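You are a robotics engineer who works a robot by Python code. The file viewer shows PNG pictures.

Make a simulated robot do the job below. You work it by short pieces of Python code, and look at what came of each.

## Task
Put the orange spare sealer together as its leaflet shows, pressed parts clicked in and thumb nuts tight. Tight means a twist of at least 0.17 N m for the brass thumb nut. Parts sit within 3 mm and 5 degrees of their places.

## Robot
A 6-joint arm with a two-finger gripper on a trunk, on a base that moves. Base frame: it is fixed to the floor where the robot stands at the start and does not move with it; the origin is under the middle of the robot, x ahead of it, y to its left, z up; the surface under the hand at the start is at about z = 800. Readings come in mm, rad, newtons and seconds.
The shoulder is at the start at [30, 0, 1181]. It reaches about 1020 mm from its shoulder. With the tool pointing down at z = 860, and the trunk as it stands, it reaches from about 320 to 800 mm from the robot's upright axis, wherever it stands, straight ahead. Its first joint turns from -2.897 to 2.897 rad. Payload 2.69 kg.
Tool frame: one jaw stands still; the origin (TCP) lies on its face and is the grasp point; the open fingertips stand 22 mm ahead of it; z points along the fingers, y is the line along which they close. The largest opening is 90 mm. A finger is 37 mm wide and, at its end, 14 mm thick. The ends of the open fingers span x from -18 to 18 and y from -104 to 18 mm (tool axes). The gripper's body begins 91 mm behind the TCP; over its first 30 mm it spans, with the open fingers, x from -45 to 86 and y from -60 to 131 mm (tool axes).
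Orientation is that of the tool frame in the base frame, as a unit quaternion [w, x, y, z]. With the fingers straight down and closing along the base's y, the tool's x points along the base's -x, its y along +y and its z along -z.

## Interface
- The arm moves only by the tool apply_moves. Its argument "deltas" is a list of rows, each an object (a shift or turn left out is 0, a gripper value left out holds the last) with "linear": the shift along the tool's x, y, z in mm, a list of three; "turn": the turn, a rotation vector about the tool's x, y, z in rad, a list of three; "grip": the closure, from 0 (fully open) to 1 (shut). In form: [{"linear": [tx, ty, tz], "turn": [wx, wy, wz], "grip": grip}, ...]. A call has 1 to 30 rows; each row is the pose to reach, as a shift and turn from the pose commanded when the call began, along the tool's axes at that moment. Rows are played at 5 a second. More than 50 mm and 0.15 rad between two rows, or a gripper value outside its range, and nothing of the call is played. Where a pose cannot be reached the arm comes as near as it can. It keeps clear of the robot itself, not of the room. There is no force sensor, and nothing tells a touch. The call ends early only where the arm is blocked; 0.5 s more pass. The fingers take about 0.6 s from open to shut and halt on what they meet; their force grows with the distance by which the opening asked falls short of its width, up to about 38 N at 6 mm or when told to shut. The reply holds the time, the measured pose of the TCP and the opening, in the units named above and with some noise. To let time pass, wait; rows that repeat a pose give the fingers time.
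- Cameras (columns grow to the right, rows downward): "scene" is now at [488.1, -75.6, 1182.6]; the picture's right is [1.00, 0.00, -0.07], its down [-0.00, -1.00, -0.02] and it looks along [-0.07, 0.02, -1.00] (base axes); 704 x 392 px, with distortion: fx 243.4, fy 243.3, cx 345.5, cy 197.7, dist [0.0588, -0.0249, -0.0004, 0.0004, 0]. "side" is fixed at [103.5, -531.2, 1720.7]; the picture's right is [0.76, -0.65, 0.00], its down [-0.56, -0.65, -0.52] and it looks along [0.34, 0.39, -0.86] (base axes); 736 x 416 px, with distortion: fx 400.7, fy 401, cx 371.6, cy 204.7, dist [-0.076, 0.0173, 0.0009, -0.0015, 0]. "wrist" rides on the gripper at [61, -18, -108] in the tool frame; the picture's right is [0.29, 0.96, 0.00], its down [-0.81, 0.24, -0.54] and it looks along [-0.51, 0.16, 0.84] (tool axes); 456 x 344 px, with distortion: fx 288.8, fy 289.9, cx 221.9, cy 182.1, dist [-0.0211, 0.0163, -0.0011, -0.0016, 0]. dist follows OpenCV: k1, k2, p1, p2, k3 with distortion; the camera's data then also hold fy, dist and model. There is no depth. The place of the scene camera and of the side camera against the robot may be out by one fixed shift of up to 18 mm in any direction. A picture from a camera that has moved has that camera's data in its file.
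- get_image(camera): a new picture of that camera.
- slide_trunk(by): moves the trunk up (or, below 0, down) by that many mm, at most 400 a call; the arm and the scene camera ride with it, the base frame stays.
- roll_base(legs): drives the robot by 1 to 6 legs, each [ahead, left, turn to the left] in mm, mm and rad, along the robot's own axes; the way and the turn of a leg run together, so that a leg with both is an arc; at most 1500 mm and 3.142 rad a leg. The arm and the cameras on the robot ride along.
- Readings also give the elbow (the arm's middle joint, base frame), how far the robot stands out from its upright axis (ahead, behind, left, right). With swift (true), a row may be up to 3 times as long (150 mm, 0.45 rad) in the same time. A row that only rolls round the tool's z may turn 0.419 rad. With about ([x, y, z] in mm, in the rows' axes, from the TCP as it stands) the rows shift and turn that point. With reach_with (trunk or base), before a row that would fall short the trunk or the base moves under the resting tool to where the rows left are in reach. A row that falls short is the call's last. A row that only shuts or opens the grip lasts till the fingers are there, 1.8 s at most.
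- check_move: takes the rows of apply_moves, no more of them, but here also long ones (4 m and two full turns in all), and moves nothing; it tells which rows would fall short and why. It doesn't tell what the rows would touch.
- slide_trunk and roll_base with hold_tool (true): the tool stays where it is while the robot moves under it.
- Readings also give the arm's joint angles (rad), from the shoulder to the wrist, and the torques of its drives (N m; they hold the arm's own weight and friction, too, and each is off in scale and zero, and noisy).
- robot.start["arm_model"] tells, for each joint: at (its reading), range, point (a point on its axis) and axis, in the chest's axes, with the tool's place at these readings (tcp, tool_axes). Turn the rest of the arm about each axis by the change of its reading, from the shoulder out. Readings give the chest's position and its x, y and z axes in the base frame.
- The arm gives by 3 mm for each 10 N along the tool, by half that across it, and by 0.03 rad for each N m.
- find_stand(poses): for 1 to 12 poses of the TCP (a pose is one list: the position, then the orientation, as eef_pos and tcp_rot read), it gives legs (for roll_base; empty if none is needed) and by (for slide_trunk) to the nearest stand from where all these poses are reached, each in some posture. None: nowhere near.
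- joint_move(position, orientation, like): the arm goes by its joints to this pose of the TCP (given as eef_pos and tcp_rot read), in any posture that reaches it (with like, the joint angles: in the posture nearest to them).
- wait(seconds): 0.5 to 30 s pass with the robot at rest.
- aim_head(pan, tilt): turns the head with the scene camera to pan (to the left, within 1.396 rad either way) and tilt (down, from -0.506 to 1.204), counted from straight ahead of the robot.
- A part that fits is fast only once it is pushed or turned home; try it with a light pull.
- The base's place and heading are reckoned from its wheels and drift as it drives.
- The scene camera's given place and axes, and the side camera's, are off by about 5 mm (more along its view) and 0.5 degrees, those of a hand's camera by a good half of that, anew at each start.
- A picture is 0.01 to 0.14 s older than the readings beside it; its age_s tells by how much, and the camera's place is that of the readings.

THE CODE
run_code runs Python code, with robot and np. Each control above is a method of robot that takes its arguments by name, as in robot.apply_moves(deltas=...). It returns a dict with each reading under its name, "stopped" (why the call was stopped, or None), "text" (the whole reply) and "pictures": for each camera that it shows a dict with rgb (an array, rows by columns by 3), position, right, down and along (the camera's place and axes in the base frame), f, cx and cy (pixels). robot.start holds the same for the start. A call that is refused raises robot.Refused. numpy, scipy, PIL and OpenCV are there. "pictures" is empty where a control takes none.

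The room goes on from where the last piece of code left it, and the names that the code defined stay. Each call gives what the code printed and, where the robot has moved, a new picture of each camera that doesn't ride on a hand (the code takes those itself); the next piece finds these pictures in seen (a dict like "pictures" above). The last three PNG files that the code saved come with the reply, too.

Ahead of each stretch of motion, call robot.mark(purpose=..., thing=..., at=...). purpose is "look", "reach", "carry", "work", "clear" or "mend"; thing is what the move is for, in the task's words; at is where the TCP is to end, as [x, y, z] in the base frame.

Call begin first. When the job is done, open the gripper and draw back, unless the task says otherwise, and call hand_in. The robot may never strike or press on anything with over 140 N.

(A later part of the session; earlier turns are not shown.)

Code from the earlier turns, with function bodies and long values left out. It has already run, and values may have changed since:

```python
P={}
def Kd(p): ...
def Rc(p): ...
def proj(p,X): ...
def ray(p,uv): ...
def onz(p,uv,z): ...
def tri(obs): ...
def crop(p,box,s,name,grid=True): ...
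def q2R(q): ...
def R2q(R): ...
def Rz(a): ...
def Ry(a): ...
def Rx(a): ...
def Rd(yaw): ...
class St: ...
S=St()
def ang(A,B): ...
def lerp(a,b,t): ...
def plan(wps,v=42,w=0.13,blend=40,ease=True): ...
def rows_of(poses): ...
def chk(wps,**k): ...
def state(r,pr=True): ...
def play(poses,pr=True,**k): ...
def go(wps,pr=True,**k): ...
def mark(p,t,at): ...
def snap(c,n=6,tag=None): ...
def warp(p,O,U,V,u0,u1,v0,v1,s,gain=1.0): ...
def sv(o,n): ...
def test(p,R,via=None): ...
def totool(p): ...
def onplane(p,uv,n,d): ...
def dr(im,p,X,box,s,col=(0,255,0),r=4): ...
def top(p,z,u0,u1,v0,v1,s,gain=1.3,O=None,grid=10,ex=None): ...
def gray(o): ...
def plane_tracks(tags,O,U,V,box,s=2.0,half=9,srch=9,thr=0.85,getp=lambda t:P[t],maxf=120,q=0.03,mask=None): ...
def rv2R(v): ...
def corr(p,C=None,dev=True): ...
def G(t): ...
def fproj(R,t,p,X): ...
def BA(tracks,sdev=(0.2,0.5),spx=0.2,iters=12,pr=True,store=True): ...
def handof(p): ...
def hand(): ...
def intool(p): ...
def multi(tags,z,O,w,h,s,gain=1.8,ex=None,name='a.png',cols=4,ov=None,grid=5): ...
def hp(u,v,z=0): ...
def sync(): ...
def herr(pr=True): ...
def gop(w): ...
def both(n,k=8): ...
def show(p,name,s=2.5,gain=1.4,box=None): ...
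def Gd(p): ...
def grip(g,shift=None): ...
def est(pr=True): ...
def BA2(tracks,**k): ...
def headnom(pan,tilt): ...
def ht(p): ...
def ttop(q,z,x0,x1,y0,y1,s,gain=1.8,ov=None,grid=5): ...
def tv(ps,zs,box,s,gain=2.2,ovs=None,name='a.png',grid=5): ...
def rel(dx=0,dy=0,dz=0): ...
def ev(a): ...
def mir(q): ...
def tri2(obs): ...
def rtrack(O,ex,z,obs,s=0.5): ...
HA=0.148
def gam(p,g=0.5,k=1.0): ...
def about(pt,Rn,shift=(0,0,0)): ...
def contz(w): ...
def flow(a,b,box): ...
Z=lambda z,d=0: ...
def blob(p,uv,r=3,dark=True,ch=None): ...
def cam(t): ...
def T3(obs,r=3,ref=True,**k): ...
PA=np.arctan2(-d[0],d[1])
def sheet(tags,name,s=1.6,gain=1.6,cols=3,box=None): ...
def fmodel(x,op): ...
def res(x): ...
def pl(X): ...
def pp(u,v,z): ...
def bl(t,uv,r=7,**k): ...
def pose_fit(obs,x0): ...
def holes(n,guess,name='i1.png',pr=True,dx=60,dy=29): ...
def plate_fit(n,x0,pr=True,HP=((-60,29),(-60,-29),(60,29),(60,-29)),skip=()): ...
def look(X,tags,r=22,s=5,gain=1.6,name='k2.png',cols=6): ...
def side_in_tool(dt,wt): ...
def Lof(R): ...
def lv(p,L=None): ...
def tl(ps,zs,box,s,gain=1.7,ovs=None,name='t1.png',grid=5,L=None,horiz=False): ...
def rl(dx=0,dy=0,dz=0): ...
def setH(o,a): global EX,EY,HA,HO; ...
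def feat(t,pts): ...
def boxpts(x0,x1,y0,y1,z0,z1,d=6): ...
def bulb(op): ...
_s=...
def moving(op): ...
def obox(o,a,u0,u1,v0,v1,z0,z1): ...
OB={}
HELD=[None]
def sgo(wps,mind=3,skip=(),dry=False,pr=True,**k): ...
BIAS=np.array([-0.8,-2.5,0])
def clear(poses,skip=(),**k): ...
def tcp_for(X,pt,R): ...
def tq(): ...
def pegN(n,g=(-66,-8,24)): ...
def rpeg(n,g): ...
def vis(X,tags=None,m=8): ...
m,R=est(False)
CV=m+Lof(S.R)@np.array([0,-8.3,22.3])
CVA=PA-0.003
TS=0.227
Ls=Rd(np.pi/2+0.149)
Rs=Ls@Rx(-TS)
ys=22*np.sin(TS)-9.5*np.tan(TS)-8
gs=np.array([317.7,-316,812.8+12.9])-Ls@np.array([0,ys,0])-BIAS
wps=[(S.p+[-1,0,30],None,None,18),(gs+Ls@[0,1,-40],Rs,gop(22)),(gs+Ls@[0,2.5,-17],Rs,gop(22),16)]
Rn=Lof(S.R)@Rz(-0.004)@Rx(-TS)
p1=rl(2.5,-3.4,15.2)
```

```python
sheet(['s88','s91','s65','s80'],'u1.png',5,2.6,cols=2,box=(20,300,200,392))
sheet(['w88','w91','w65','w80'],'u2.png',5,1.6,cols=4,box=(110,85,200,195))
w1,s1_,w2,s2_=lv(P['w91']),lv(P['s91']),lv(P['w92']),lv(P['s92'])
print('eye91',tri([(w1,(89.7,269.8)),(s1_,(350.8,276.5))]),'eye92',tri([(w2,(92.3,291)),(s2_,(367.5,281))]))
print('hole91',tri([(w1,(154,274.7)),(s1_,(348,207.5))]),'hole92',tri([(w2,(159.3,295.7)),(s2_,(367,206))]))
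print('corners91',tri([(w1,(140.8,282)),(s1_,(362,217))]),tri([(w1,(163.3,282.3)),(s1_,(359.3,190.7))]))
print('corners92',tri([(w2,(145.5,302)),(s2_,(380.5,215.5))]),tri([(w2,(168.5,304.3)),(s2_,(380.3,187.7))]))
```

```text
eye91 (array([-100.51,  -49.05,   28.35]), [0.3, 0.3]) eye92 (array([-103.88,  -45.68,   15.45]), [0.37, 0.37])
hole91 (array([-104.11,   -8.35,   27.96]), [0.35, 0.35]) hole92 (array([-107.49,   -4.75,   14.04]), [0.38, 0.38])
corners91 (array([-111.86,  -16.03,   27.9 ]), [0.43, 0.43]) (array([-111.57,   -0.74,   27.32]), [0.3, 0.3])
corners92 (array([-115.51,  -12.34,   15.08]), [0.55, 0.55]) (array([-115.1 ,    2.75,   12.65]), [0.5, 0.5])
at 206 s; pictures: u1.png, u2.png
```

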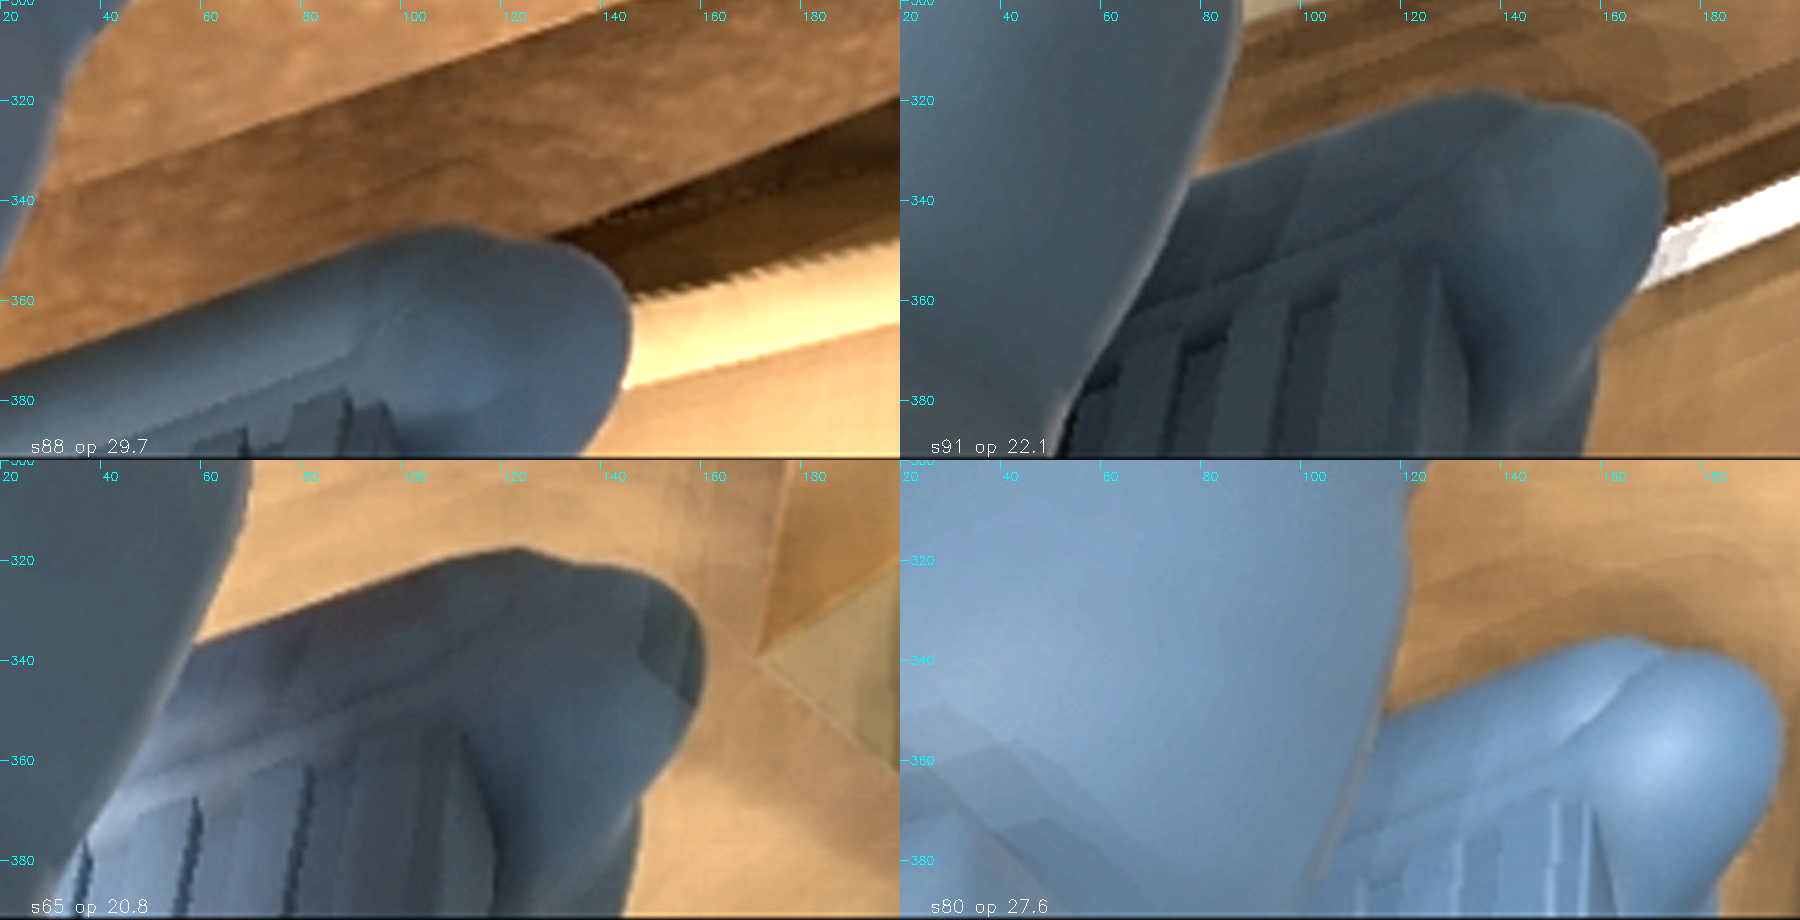

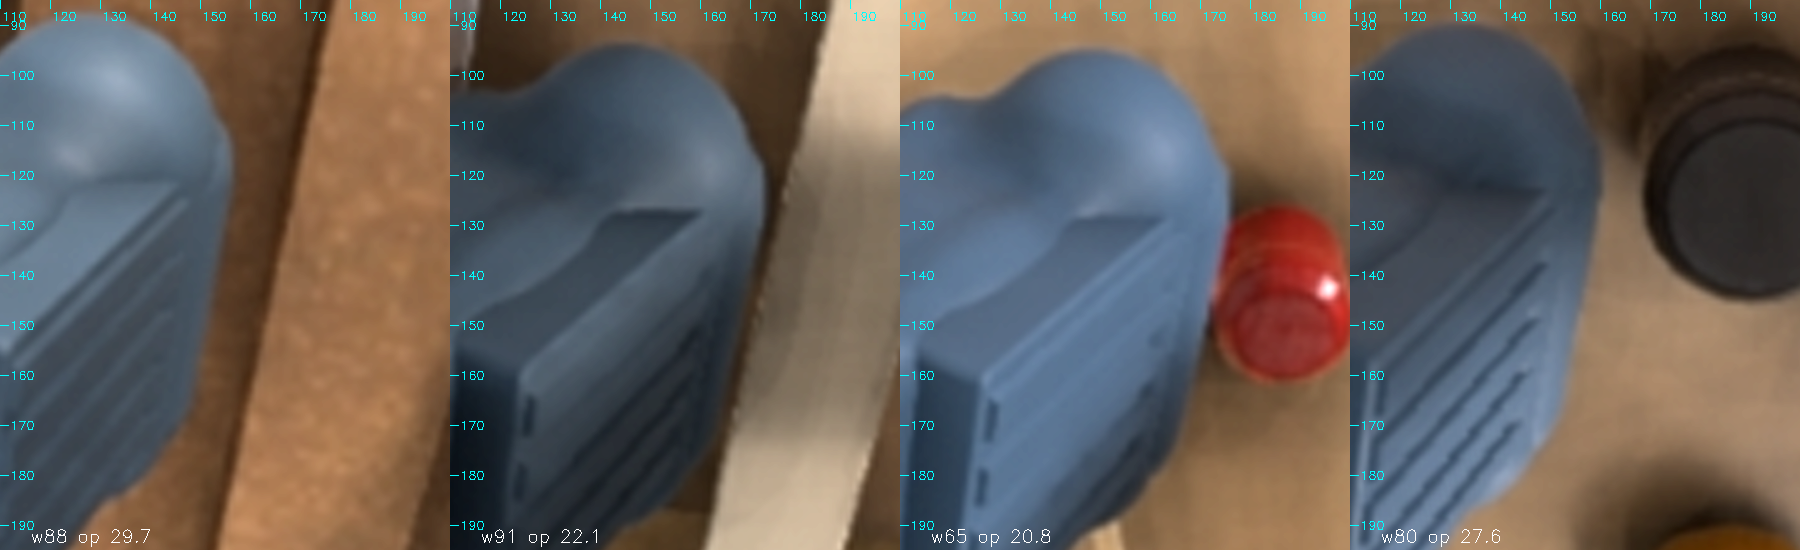

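```python
TG={'88':([(155.6,124),(150,155)],[(30,370.3),(85,350)]),'91':([(172.3,127),(165.5,158)],[(85,334.5),(118,322.5)]),'65':([(175.2,128),(168,160)],[(65,334),(103,321.5)]),'80':([(160,126),(153.5,158)],[(120,350),(152,338.5)])}
for k,(a,b) in TG.items():
    op=P['w'+k]['rd']['opening']; Ls_=[]
    for q,pts in((ht(P['w'+k]),a),(ht(P['s'+k]),b)):
        D=ray(q,pts); d=D[:,1:]/np.linalg.norm(D[:,1:],axis=1,keepdims=True); d=d.mean(0); n=np.array([d[1],-d[0]]); Ls_.append((n,n@q['position'][1:]))
    o=[]
    for r in(0,5,7,9):
        c=np.linalg.solve(np.array([l[0] for l in Ls_]),[l[1]-r for l in Ls_]); o.append('r%d (%.1f,%.1f) nose %.1f'%(r,c[0],c[1],c[0]+r))
    print(k,op,o)
```

```text
88 29.7 ['r0 (-30.2,14.0) nose -30.2', 'r5 (-34.9,11.7) nose -29.9', 'r7 (-36.8,10.8) nose -29.8', 'r9 (-38.7,9.9) nose -29.7']
91 22.1 ['r0 (-22.7,11.5) nose -22.7', 'r5 (-27.6,9.5) nose -22.6', 'r7 (-29.5,8.7) nose -22.5', 'r9 (-31.5,7.8) nose -22.5']
65 20.8 ['r0 (-21.4,12.0) nose -21.4', 'r5 (-26.3,10.1) nose -21.3', 'r7 (-28.3,9.3) nose -21.3', 'r9 (-30.3,8.5) nose -21.3']
80 27.6 ['r0 (-28.3,14.2) nose -28.3', 'r5 (-33.0,11.8) nose -28.0', 'r7 (-35.0,10.9) nose -28.0', 'r9 (-36.9,10.0) nose -27.9']
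at 206 s; pictures: none, as the robot has not moved
```

```python
def capc(op): return np.array([0,-op-7.,-85.2+np.sqrt(96.2**2-(40.8-op)**2)])
def moving(op):
    c=capc(op); h=np.array([0,-47.8,-85.2]); d=(c-h)/np.linalg.norm(c-h); n=np.array([0,d[2],-d[1]])
    B=np.vstack([c+[x,0,0]+7*_s for x in(-11.5,-6,0,6,11.5)]+[c-2.5*n-1*d+[x,0,0]+7.5*_s for x in(-13,13)])
    F=boxpts(-18,18,-14,5,-90,-7,7); F=c+F[:,:1]*[1,0,0]+F[:,1:2]*n+F[:,2:3]*d
    return np.vstack([B,F])
mark('mend','cream strip',rl(0,0,4))
play([(S.p,S.R,gop(20)),(rl(0,0.8,1),S.R,gop(20)),(rl(-0.5,0.5,3),S.R,gop(20)),(rl(-0.5,0.2,4.2),S.R,gop(20))])
both(93); est()
def hole(n,g,r=7,**k):
    o=[(q,blob(q,proj(q,g)[0],r,**k)) for q in(lv(P['w%s'%n]),lv(P['s%s'%n]))]; return tri(o)
print(hole(93,(-107,-5,10.5)))
tl(['w93','s93'],[10.3],(-125,60,-50,25),6,gain=1.3,name='t1.png',horiz=True,grid=10)
```

```text
t 207.5 pos [ 312.1 -318.3  822.7] err [-2.2  -2.15 -0.6 ] rerr [0.008, -0.002, -0.006] open 19.9 stop None 
  q [0.314, 0.866, 0.0, 2.058, -0.225, 0.428, -1.817] tq [-1.16, -24.51, 0.14, -2.44, -0.06, 0.48, -0.02]
hand [ 312.27 -318.44  823.14] - cmd [-2.03 -2.29 -0.16] cam-eef [ 0.5  -0.41  1.27] rot mrad [ 6.39 -1.3  -5.41]
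(array([-107.07,   -5.17,    8.92]), [0.4, 0.4])
at 208 s; pictures: scene, side, t1.png
```

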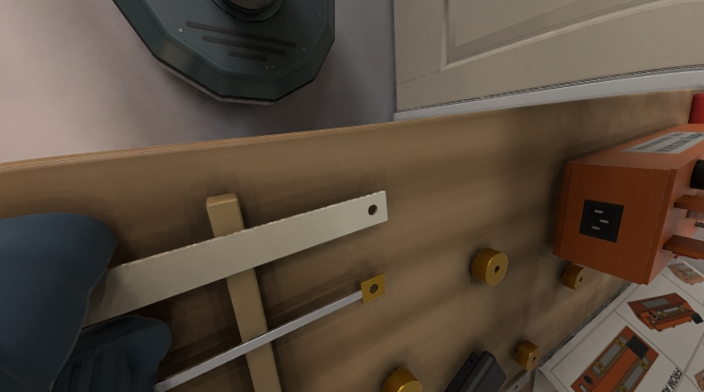

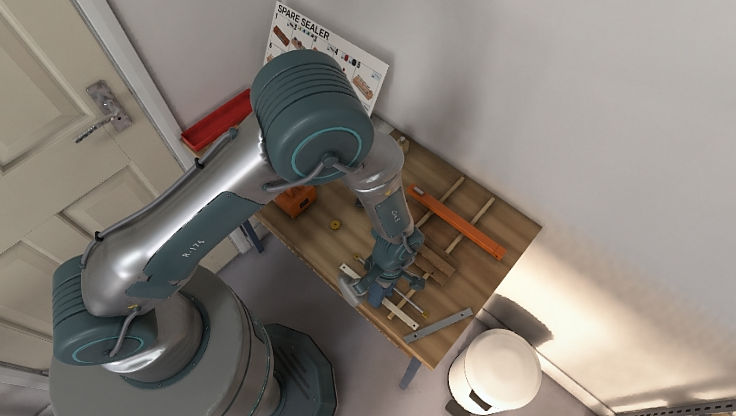

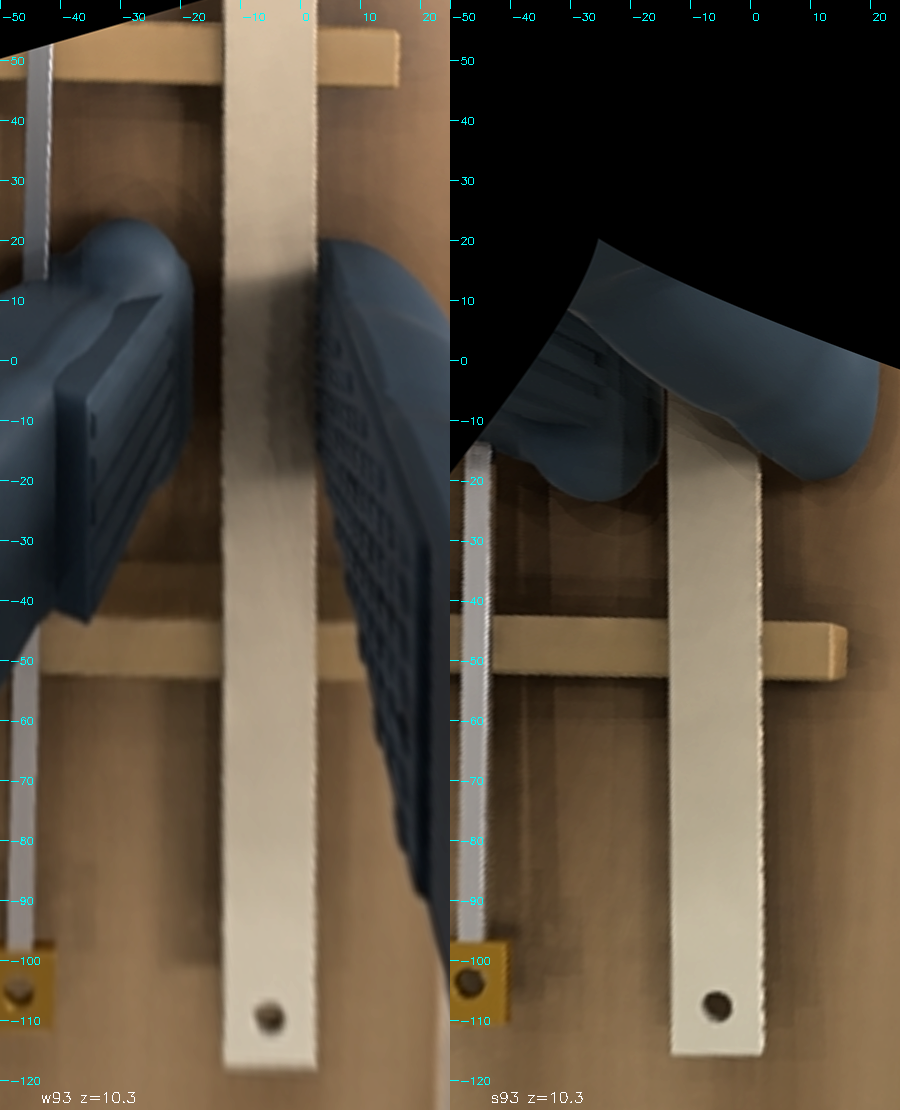

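```python
play([(S.p,S.R,gop(16)),(S.p,S.R,gop(11.8))])
both(94); print(hole(94,(-107,-5,9.5)))
if S.op>12.6:
    mark('carry','cream strip',hp(-5,0,886))
    go([(S.p+[0,0,22],None,None,9)]); both(95); est(); print(hole(95,(-107,-5,9.5)))
    tl(['w94','w95','s94','s95'],[9.5],(-125,60,-30,25),6,gain=1.3,name='t1.png',horiz=True,grid=10)
else: tl(['w94','s94'],[9.5],(-125,60,-30,25),6,gain=1.3,name='t1.png',horiz=True,grid=10)
```

```text
t 208.3 pos [ 312.  -317.9  822.5] err [-2.3  -1.75 -0.8 ] rerr [0.005, 0.001, -0.006] open 13.6 stop None 
  q [0.312, 0.867, 0.0, 2.058, -0.229, 0.429, -1.812] tq [-1.0, -23.8, 0.53, -3.54, -0.02, 0.58, -0.05]
(array([-106.34,   -4.22,    6.55]), [0.84, 0.84])
t 209.5 pos [ 312.7 -317.6  845.6] err [-1.6  -1.45  0.3 ] rerr [0.005, 0.001, -0.006] open 13.6 stop None 
  q [0.312, 0.813, 0.0, 2.073, -0.213, 0.466, -1.829] tq [-1.27, -24.13, 0.11, -2.93, -0.15, 0.4, 0.08]
hand [ 313.08 -318.09  845.4 ] - cmd [-1.23 -1.94  0.1 ] cam-eef [ 1.07 -1.4  -0.57] rot mrad [ 4.79 -0.27 -6.85]
(array([-106.76,   -4.24,    6.88]), [0.87, 0.87])
at 210 s; pictures: scene, side, t1.png
```

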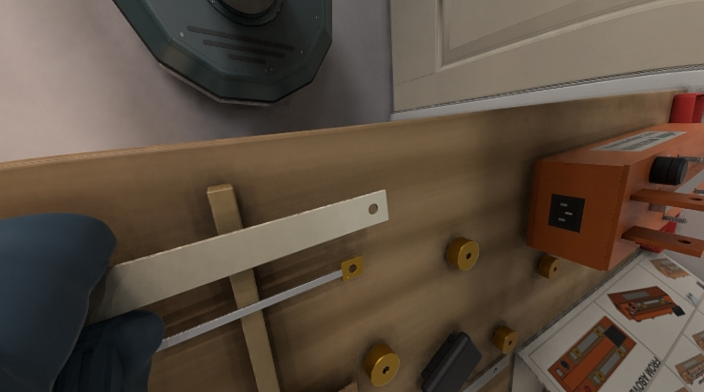

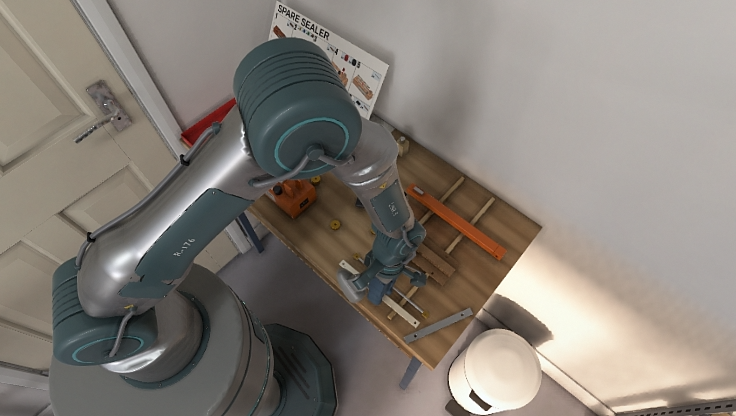

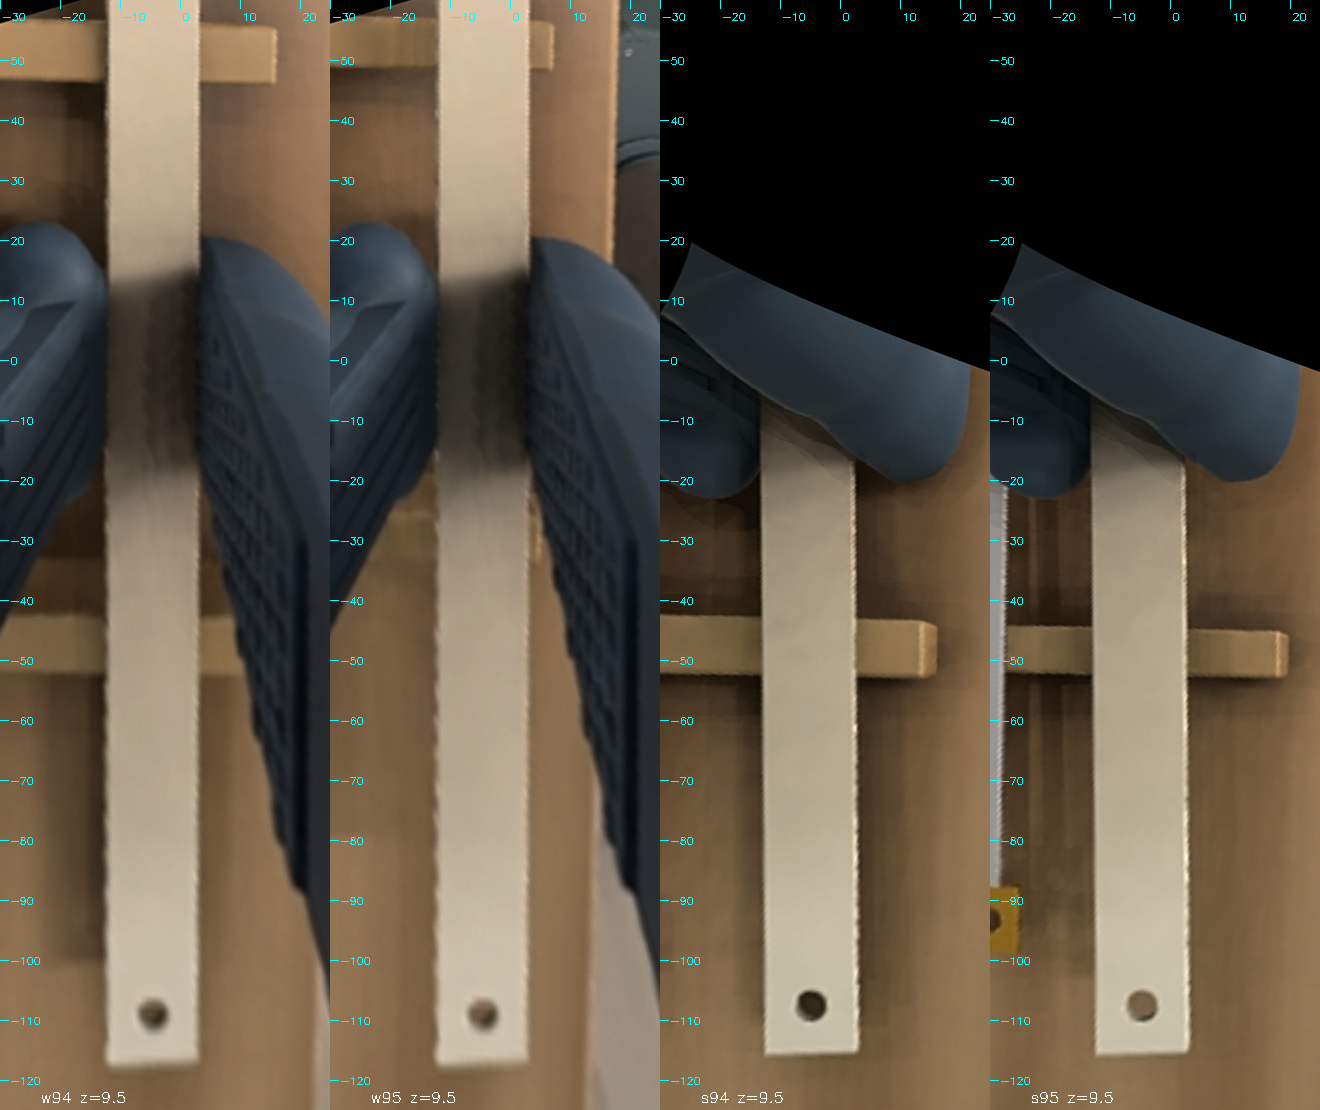

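```python
sb=Rx(TS)@np.array([0,-4.7,10.4])
HELD[0]=sb+boxpts(-115,115,-7.5,7.5,-1.5,0,7)@Rx(TS).T
OB.pop('cream')
Lt=Rd(np.pi/2+HA); Rt=Lt@Rx(-TS)
pre=tcp_for(hp(12,0,893),sb,Rt); fin=tcp_for(hp(0,0,874),sb,Rt)
mark('carry','cream strip',fin)
wps=[(S.p+[5,35,92],None,None),(pre+[2,-15,36],Rt,None),(pre,Rt,None,14)]
if sgo(wps,blend=30):
    both(96); est()
    show(P['w96'],'h1.png',2.5,1.4); show(P['s96'],'h2.png',2,1.6)
    m,_=est(False); tl(['w96','s96'],[9,m[2]-874],(-125,65,-45,55),4.5,gain=1.3,name='t1.png',horiz=True,grid=10)
```

```text
clearance: ['fixed/rail 8.0 @17/17', 'held/rpeg+ 11.3 @17/17', 'held/rpeg- 11.3 @17/17', 'fixed/brkN 13.2 @10/17', 'held/stud+29+60 13.9 @17/17', 'held/stud+29-60 13.9 @17/17']
17 rows; every row is in reach
t 214.1 pos [312.7 170.6 904.3] err [-0.15 -1.64  0.9 ] rerr [0.001, 0.0, 0.0] open 13.6 stop None 
  q [-0.674, 0.806, 0.0, 1.77, 0.171, 0.766, -1.164] tq [-0.78, -26.09, 0.5, -6.29, -0.05, 0.47, -0.01]
hand [312.74 170.22 904.64] - cmd [-0.11 -2.02  1.24] cam-eef [ 0.12 -1.1   0.98] rot mrad [1.49 0.21 0.02]
at 214 s; pictures: scene, side, h1.png, h2.png, t1.png
```

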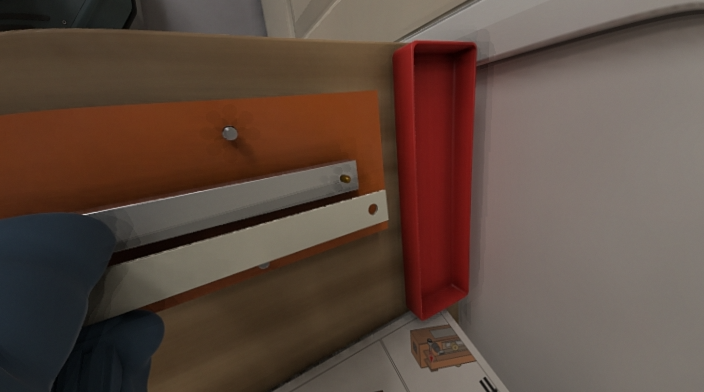

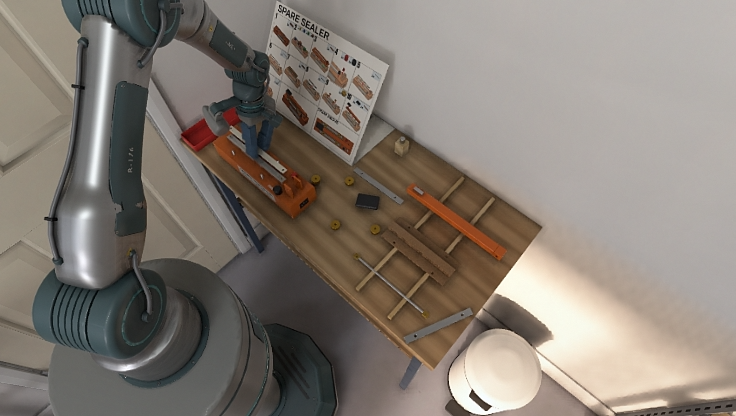

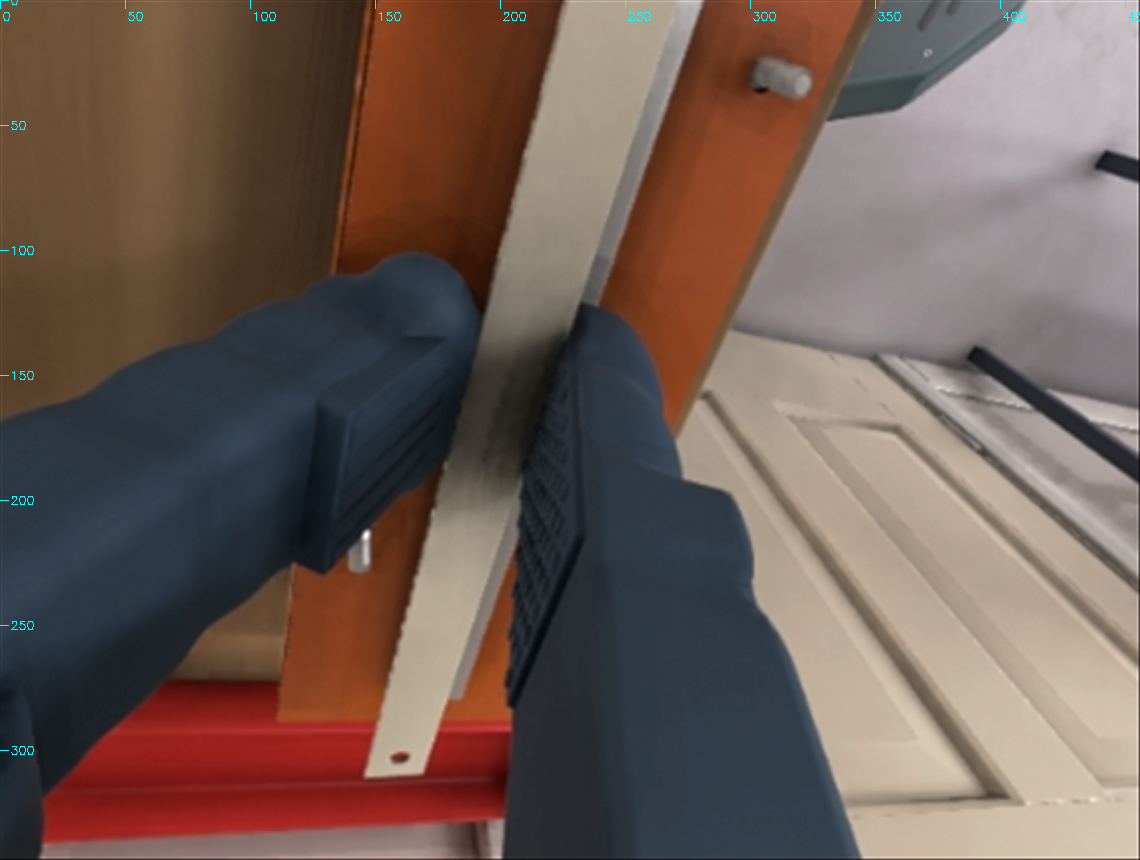

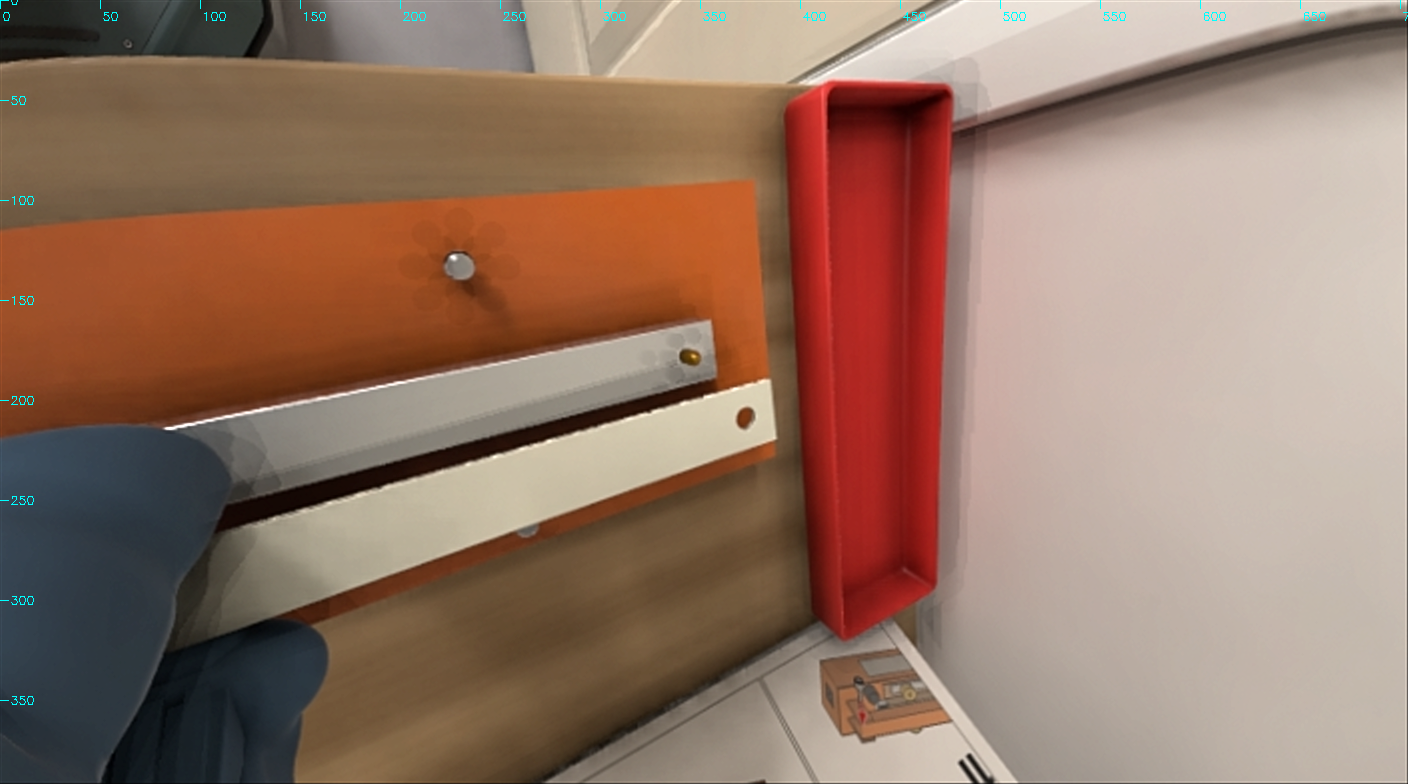

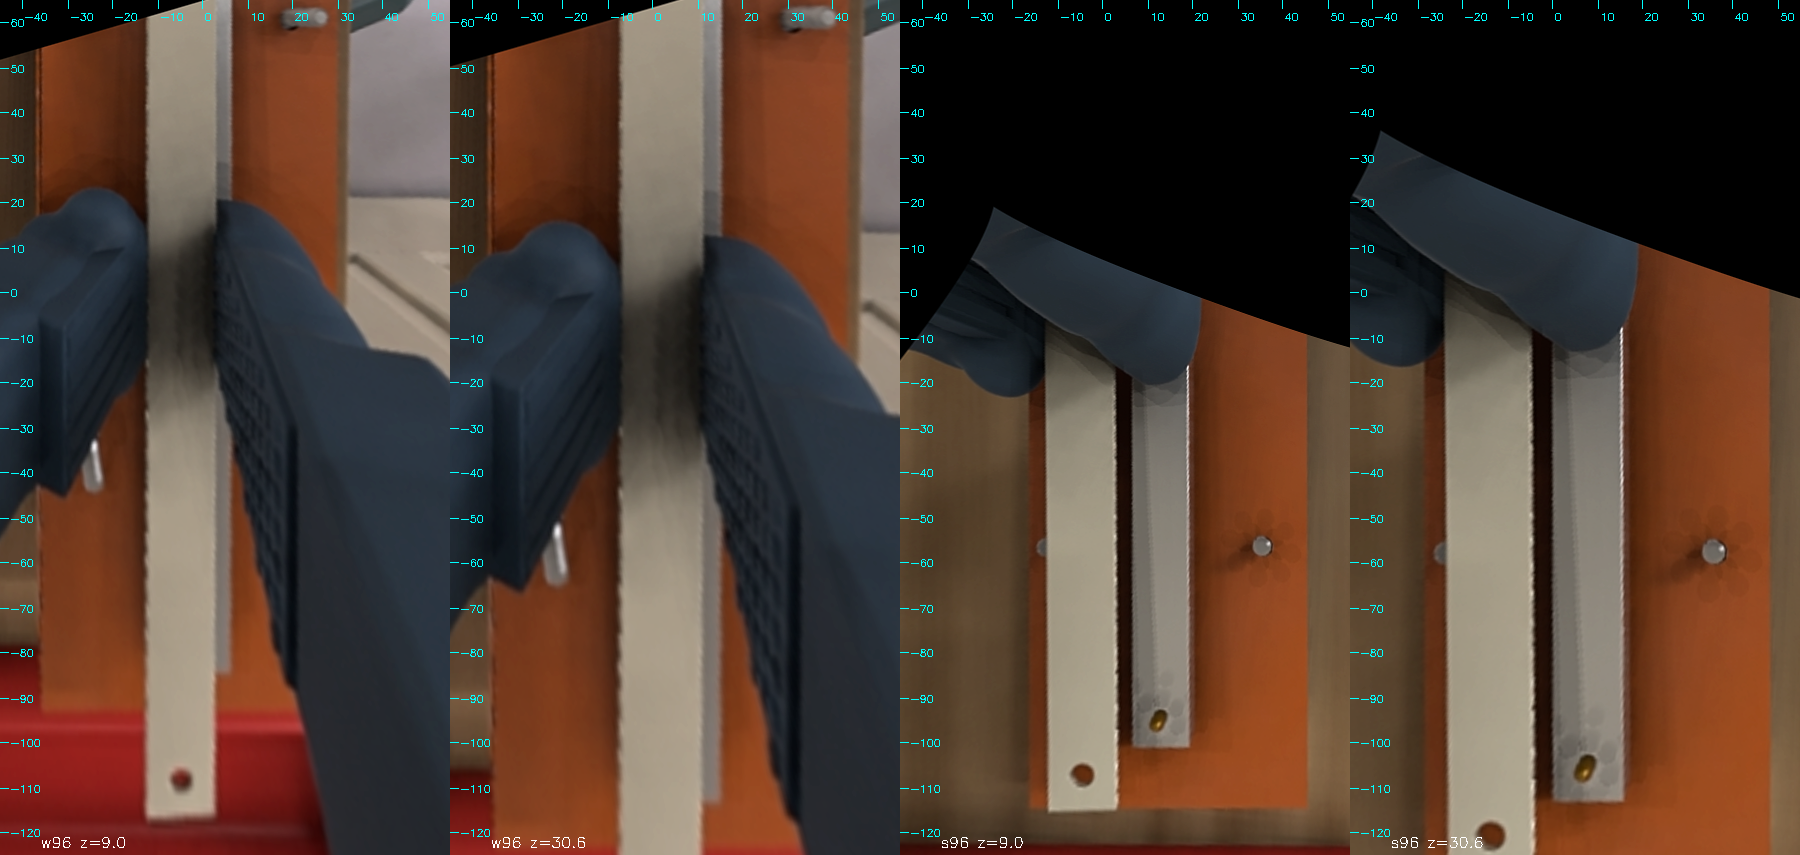

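```python
def edge(q,z,xs,y0,hw=2.0,ch=(1,1,1),sgn=0,hx=4,axis='y'):
    out=[]
    for x in xs:
        if axis=='y': o=warp(q,np.array([0,0,z*1.]),np.array([0,1.,0]),np.array([1.,0,0]),y0-hw,y0+hw,x-hx,x+hx,10)
        else: o=warp(q,np.array([0,0,z*1.]),np.array([1.,0,0]),np.array([0,1.,0]),y0-hw,y0+hw,x-hx,x+hx,10)
        g=(o.astype(float)@np.array(ch,float)).mean(0); d=np.convolve(np.gradient(g),np.ones(5)/5,'same'); d=np.abs(d) if sgn==0 else d*sgn
        i=np.argmax(d[3:-3])+3; a,b=max(0,i-6),i+7; w=np.clip(d[a:b]-0.4*d[i],0,None); out.append(y0-hw+0.1*(np.arange(len(d))[a:b]@w)/w.sum())
    return np.round(out,2)
w_,s_=lv(P['w96']),lv(P['s96'])
xs=[52,40,28,-30,-50,-70,-90,-105]
print('strip far w',edge(w_,8.7,xs,-12.5,ch=(0,0,1),sgn=1)); print('strip near w',edge(w_,8.7,[52,40,28,-95,-105],2.8,ch=(0,1,0),sgn=-1))
print('rail near w',edge(w_,30.4,[52,40,28,-70,-85,-100],15,ch=(0,0,1),sgn=-1))
print('strip far s',edge(s_,8.7,[-30,-45,-70,-90,-105],-12.5,ch=(0,0,1),sgn=1),'near',edge(s_,8.7,[-30,-45,-70,-90],3,ch=(0,0,1),sgn=-1))
print('rail far s',edge(s_,30.4,[-30,-45,-70,-90],0,ch=(0,0,1),sgn=1),'near',edge(s_,30.4,[-30,-45,-70,-90,-105],15.8,ch=(0,0,1),sgn=-1))
print('ends: strip w',edge(w_,8.7,[-5],-116,axis='x',ch=(0,0,1),sgn=1),'s',edge(s_,8.7,[-5],-115,axis='x',ch=(0,0,1),sgn=1),'rail w',edge(w_,30.4,[13],-113,axis='x',ch=(0,0,1),sgn=1,hx=1),'s',edge(s_,30.4,[8],-113,axis='x',ch=(0,0,1),sgn=1))
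tl(['s96'],[8.3,23,30.4],(-120,-95,-15,20),14,gain=1.6,name='t1.png',horiz=True)
```

```text
strip far w [-12.57 -12.63 -12.64 -12.65 -12.56 -12.7  -12.77 -12.77]
strip near w [2.84 2.85 2.83 2.59 2.53]
rail near w [15.23 15.22 15.22 14.99 14.93 14.99]
strip far s [-12.57 -12.44 -12.29 -12.16 -12.07] near [2.98 3.04 3.19 3.35]
rail far s [-0.07 -0.   -0.03  0.02] near [15.63 15.7  15.72 15.69 15.78]
ends: strip w [-115.86] s [-114.88] rail w [-113.16] s [-112.92]
at 214 s; pictures: t1.png
```

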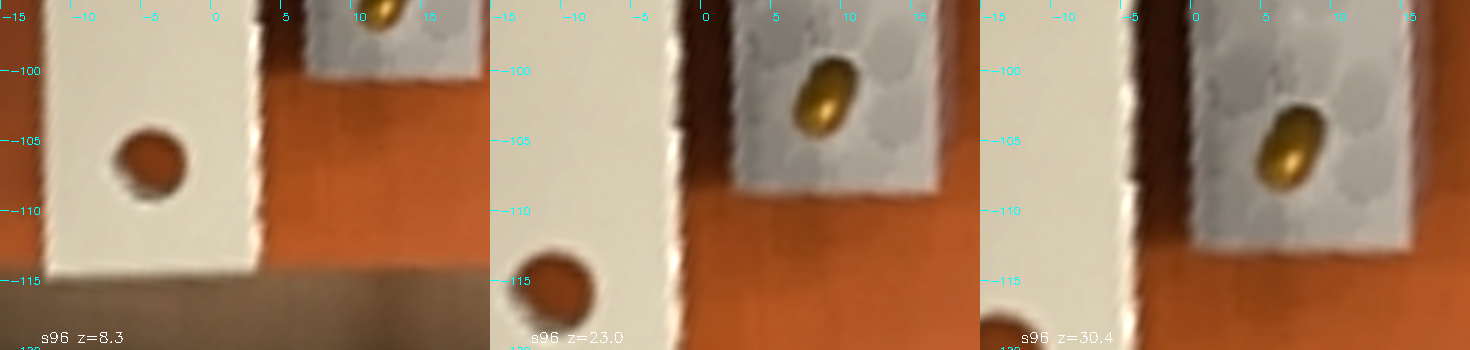

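```python
go([(rl(2.0,12.2,4),None,None,9),(rl(2.0,12.2,11),None,None,5)],blend=4)
both(97); m,_=est()
w_,s_=lv(P['w97']),lv(P['s97']); zr=m[2]-874
print('rail near s',edge(s_,zr,[-30,-45,-70,-90,-105],3.6,ch=(0,0,1),sgn=-1,hw=1.2))
for n,z in((96,904.5),(97,m[2])):
    q=lv(P['w%d'%n]); s_=lv(P['s%d'%n]); dy=0 if n==96 else -12.2; dx=0 if n==96 else -2
    print(n,'plate edges w',edge(q,z-864,[52,40,28],49.5+dy,ch=(1,0,-1),sgn=-1,hw=3),edge(q,z-864,[45,35,-105,-120],-35+dy,ch=(1,0,-1),sgn=1,hw=3),'s',edge(s_,z-864,[-20,-70,-120],50+dy,ch=(1,-1,0),sgn=-1,hw=3),'end',edge(s_,z-864,[35+dy],-138+dx,axis='x',ch=(1,-1,0),sgn=1,hw=3))
tl(['w97','s97'],[8.3,zr-5],(-125,65,-45,45),4.5,gain=1.3,name='t1.png',horiz=True,grid=10)
```

```text
t 215.2 pos [301.5 165.7 892.4] err [ 0.47 -2.93  0.  ] rerr [0.001, 0.0, 0.0] open 13.6 stop None 
  q [-0.681, 0.813, 0.0, 1.806, 0.182, 0.724, -1.171] tq [-1.28, -26.93, -0.03, -5.64, 0.17, 0.29, 0.04]
hand [300.94 165.57 892.68] - cmd [-0.08 -3.06  0.28] cam-eef [-1.59 -0.37  0.79] rot mrad [0.01 3.93 0.52]
rail near s [3.64 3.63 3.69 3.68 3.76]
96 plate edges w [49.6  49.5  49.51] [-36.77 -36.73 -34.92 -34.94] s [49.42 49.5  49.56] end [-136.78]
97 plate edges w [38.03 38.01 37.99] [-46.73 -46.75 -46.64 -46.41] s [37.43 37.47 37.5 ] end [-139.56]
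at 215 s; pictures: scene, side, t1.png
```

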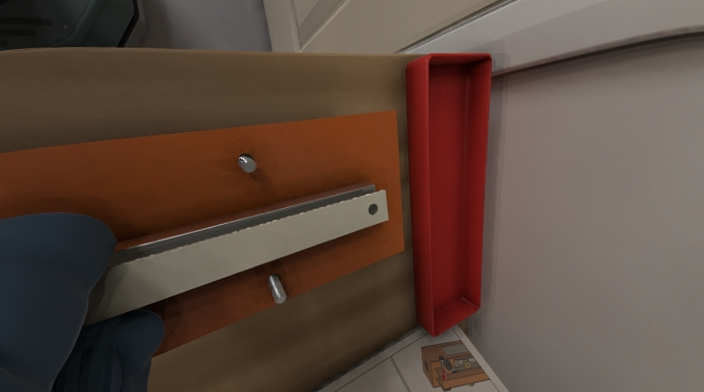

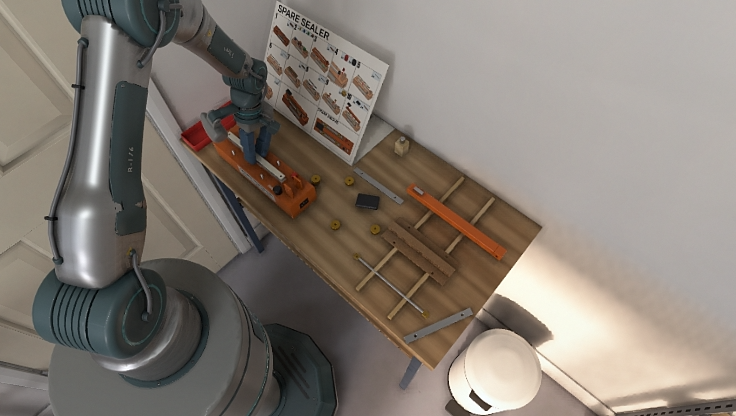

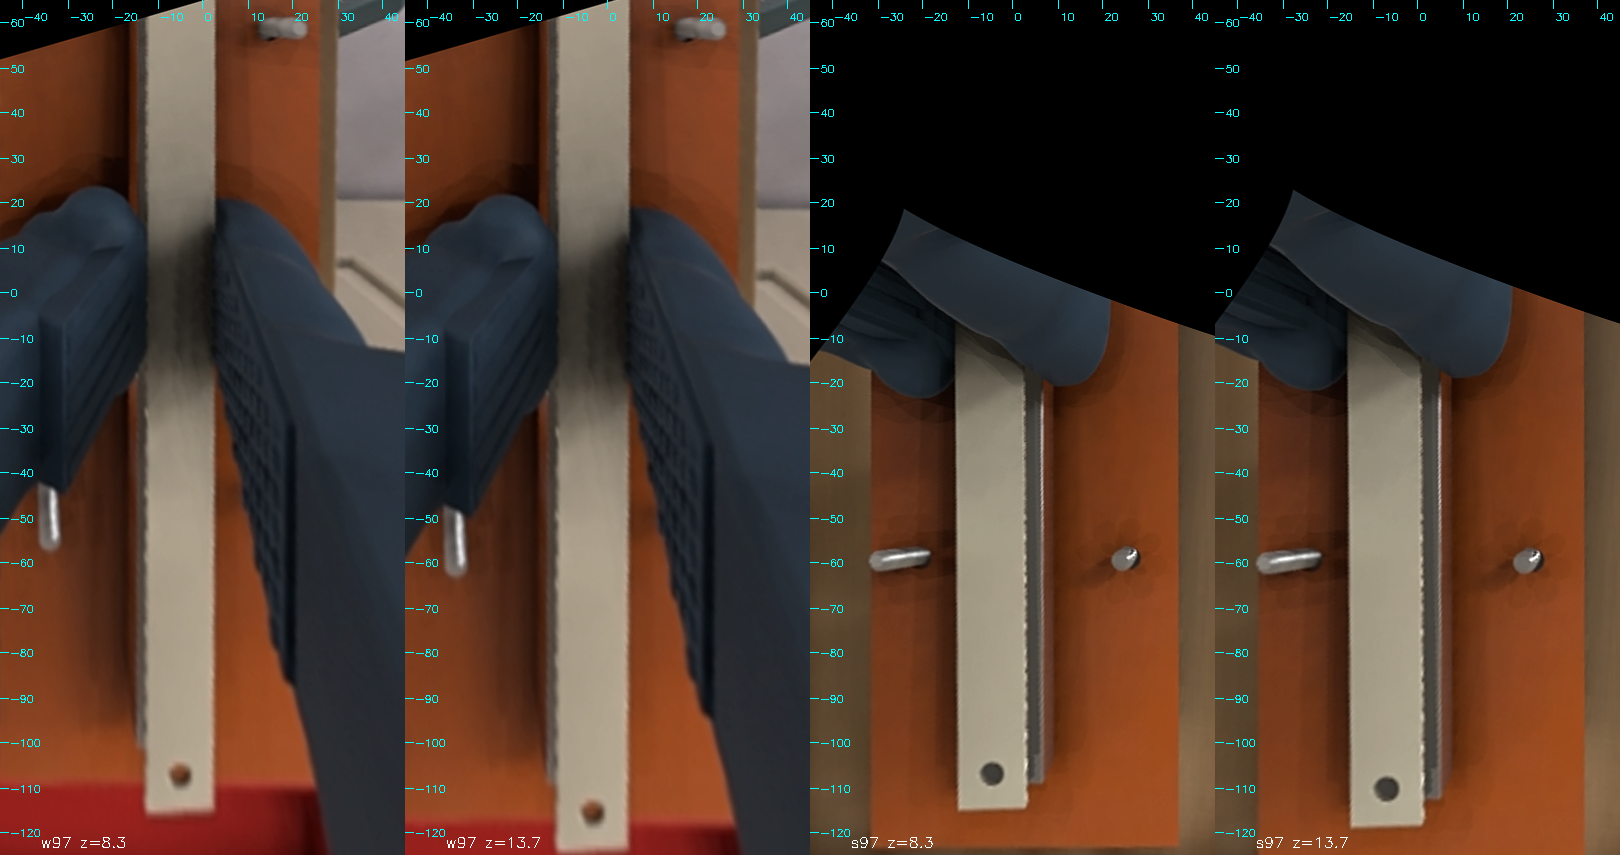

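```python
go([(rl(-0.6,0.5,1.5),None,None,2),(rl(-0.6,0.6,6.3),None,None,2.5)],blend=1,ease=False)
both(98); m,_=est()
tl(['w98','s98'],[8.3],(-125,65,-30,30),5,gain=1.3,name='t1.png',horiz=True,grid=10)
snap('side',8,'d98'); look(hp(0,-107,877),['d98'],r=30,s=8,name='t2.png')
```

```text
t 216.2 pos [300.3 167.2 888.6] err [-0.05 -1.95  2.5 ] rerr [0.004, 0.001, 0.0] open 13.6 stop None 
  q [-0.682, 0.82, 0.0, 1.806, 0.187, 0.712, -1.175] tq [-0.86, -24.14, 0.37, -5.3, 0.11, 0.23, -0.02]
hand [300.53 167.17 888.74] - cmd [ 0.18 -1.97  2.64] cam-eef [ 0.66 -0.07  0.39] rot mrad [ 5.48 -0.05 -0.33]
at 216 s; pictures: scene, side, t1.png, t2.png
```

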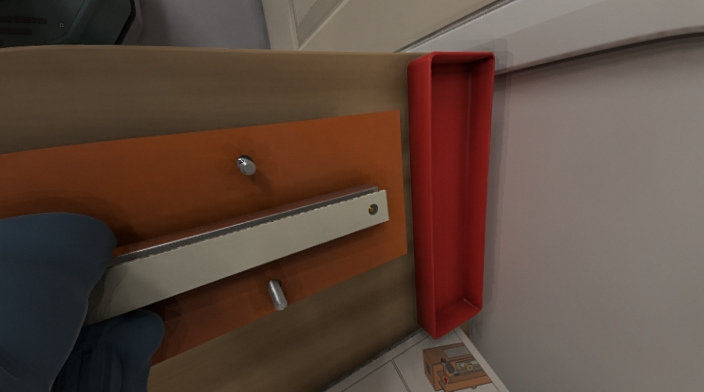

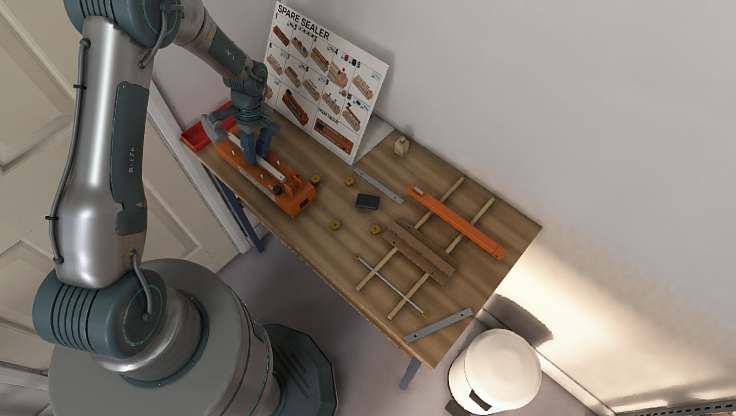

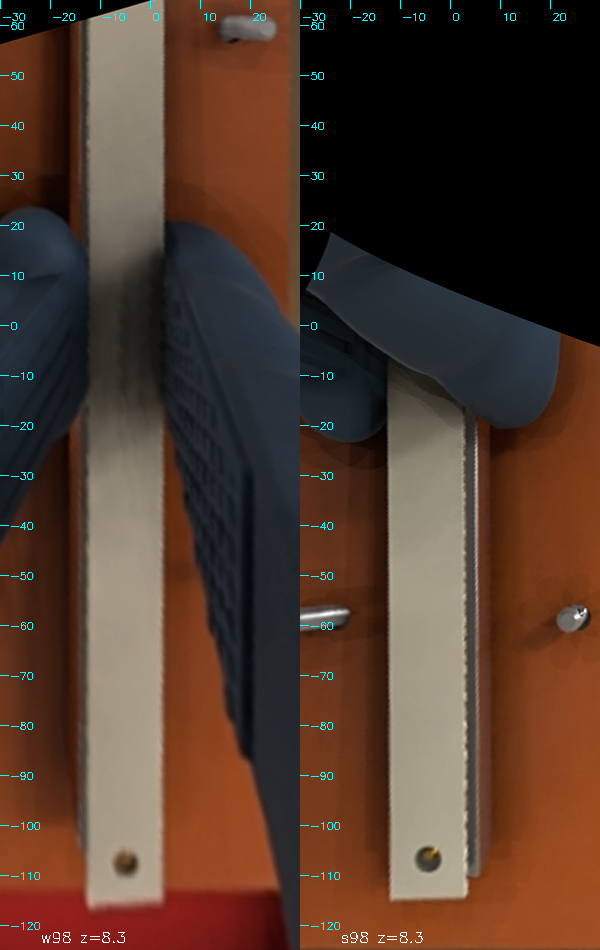

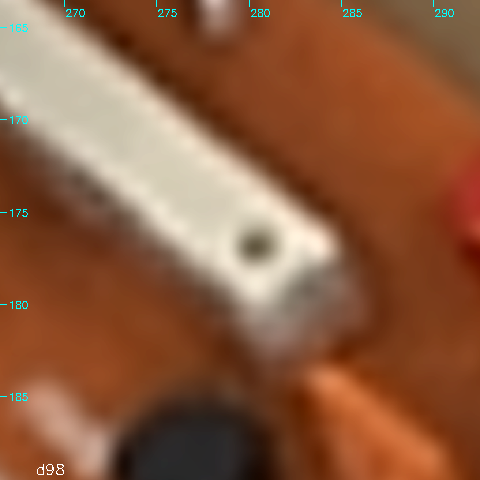

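```python
tl(['w98','s98'],[8.3,10],(-117,-97,-15,8),18,gain=1.5,name='t1.png',horiz=True)
w_,s_=lv(P['w98']),lv(P['s98'])
for z in(14.7,15.5,16.5): print(z,'rail far w',edge(w_,z,[52,40,-60,-80,-100],-13,ch=(1,0,-1),sgn=-1,hw=1.5),'near s',edge(s_,z,[-30,-60,-100],3.3,ch=(0,0,1),sgn=-1,hw=1.0),'end s',edge(s_,z,[2.2],-114,axis='x',ch=(0,0,1),sgn=1,hx=0.6,hw=3))
```

```text
14.7 rail far w [-12.66 -12.66 -12.82 -12.81 -12.91] near s [3.48 3.63 3.77] end s [-114.5]
15.5 rail far w [-12.48 -12.48 -12.7  -12.67 -12.73] near s [3.22 3.37 3.51] end s [-115.06]
16.5 rail far w [-12.25 -12.26 -12.4  -12.41 -12.56] near s [2.9  3.05 3.19] end s [-115.73]
at 216 s; pictures: t1.png
```

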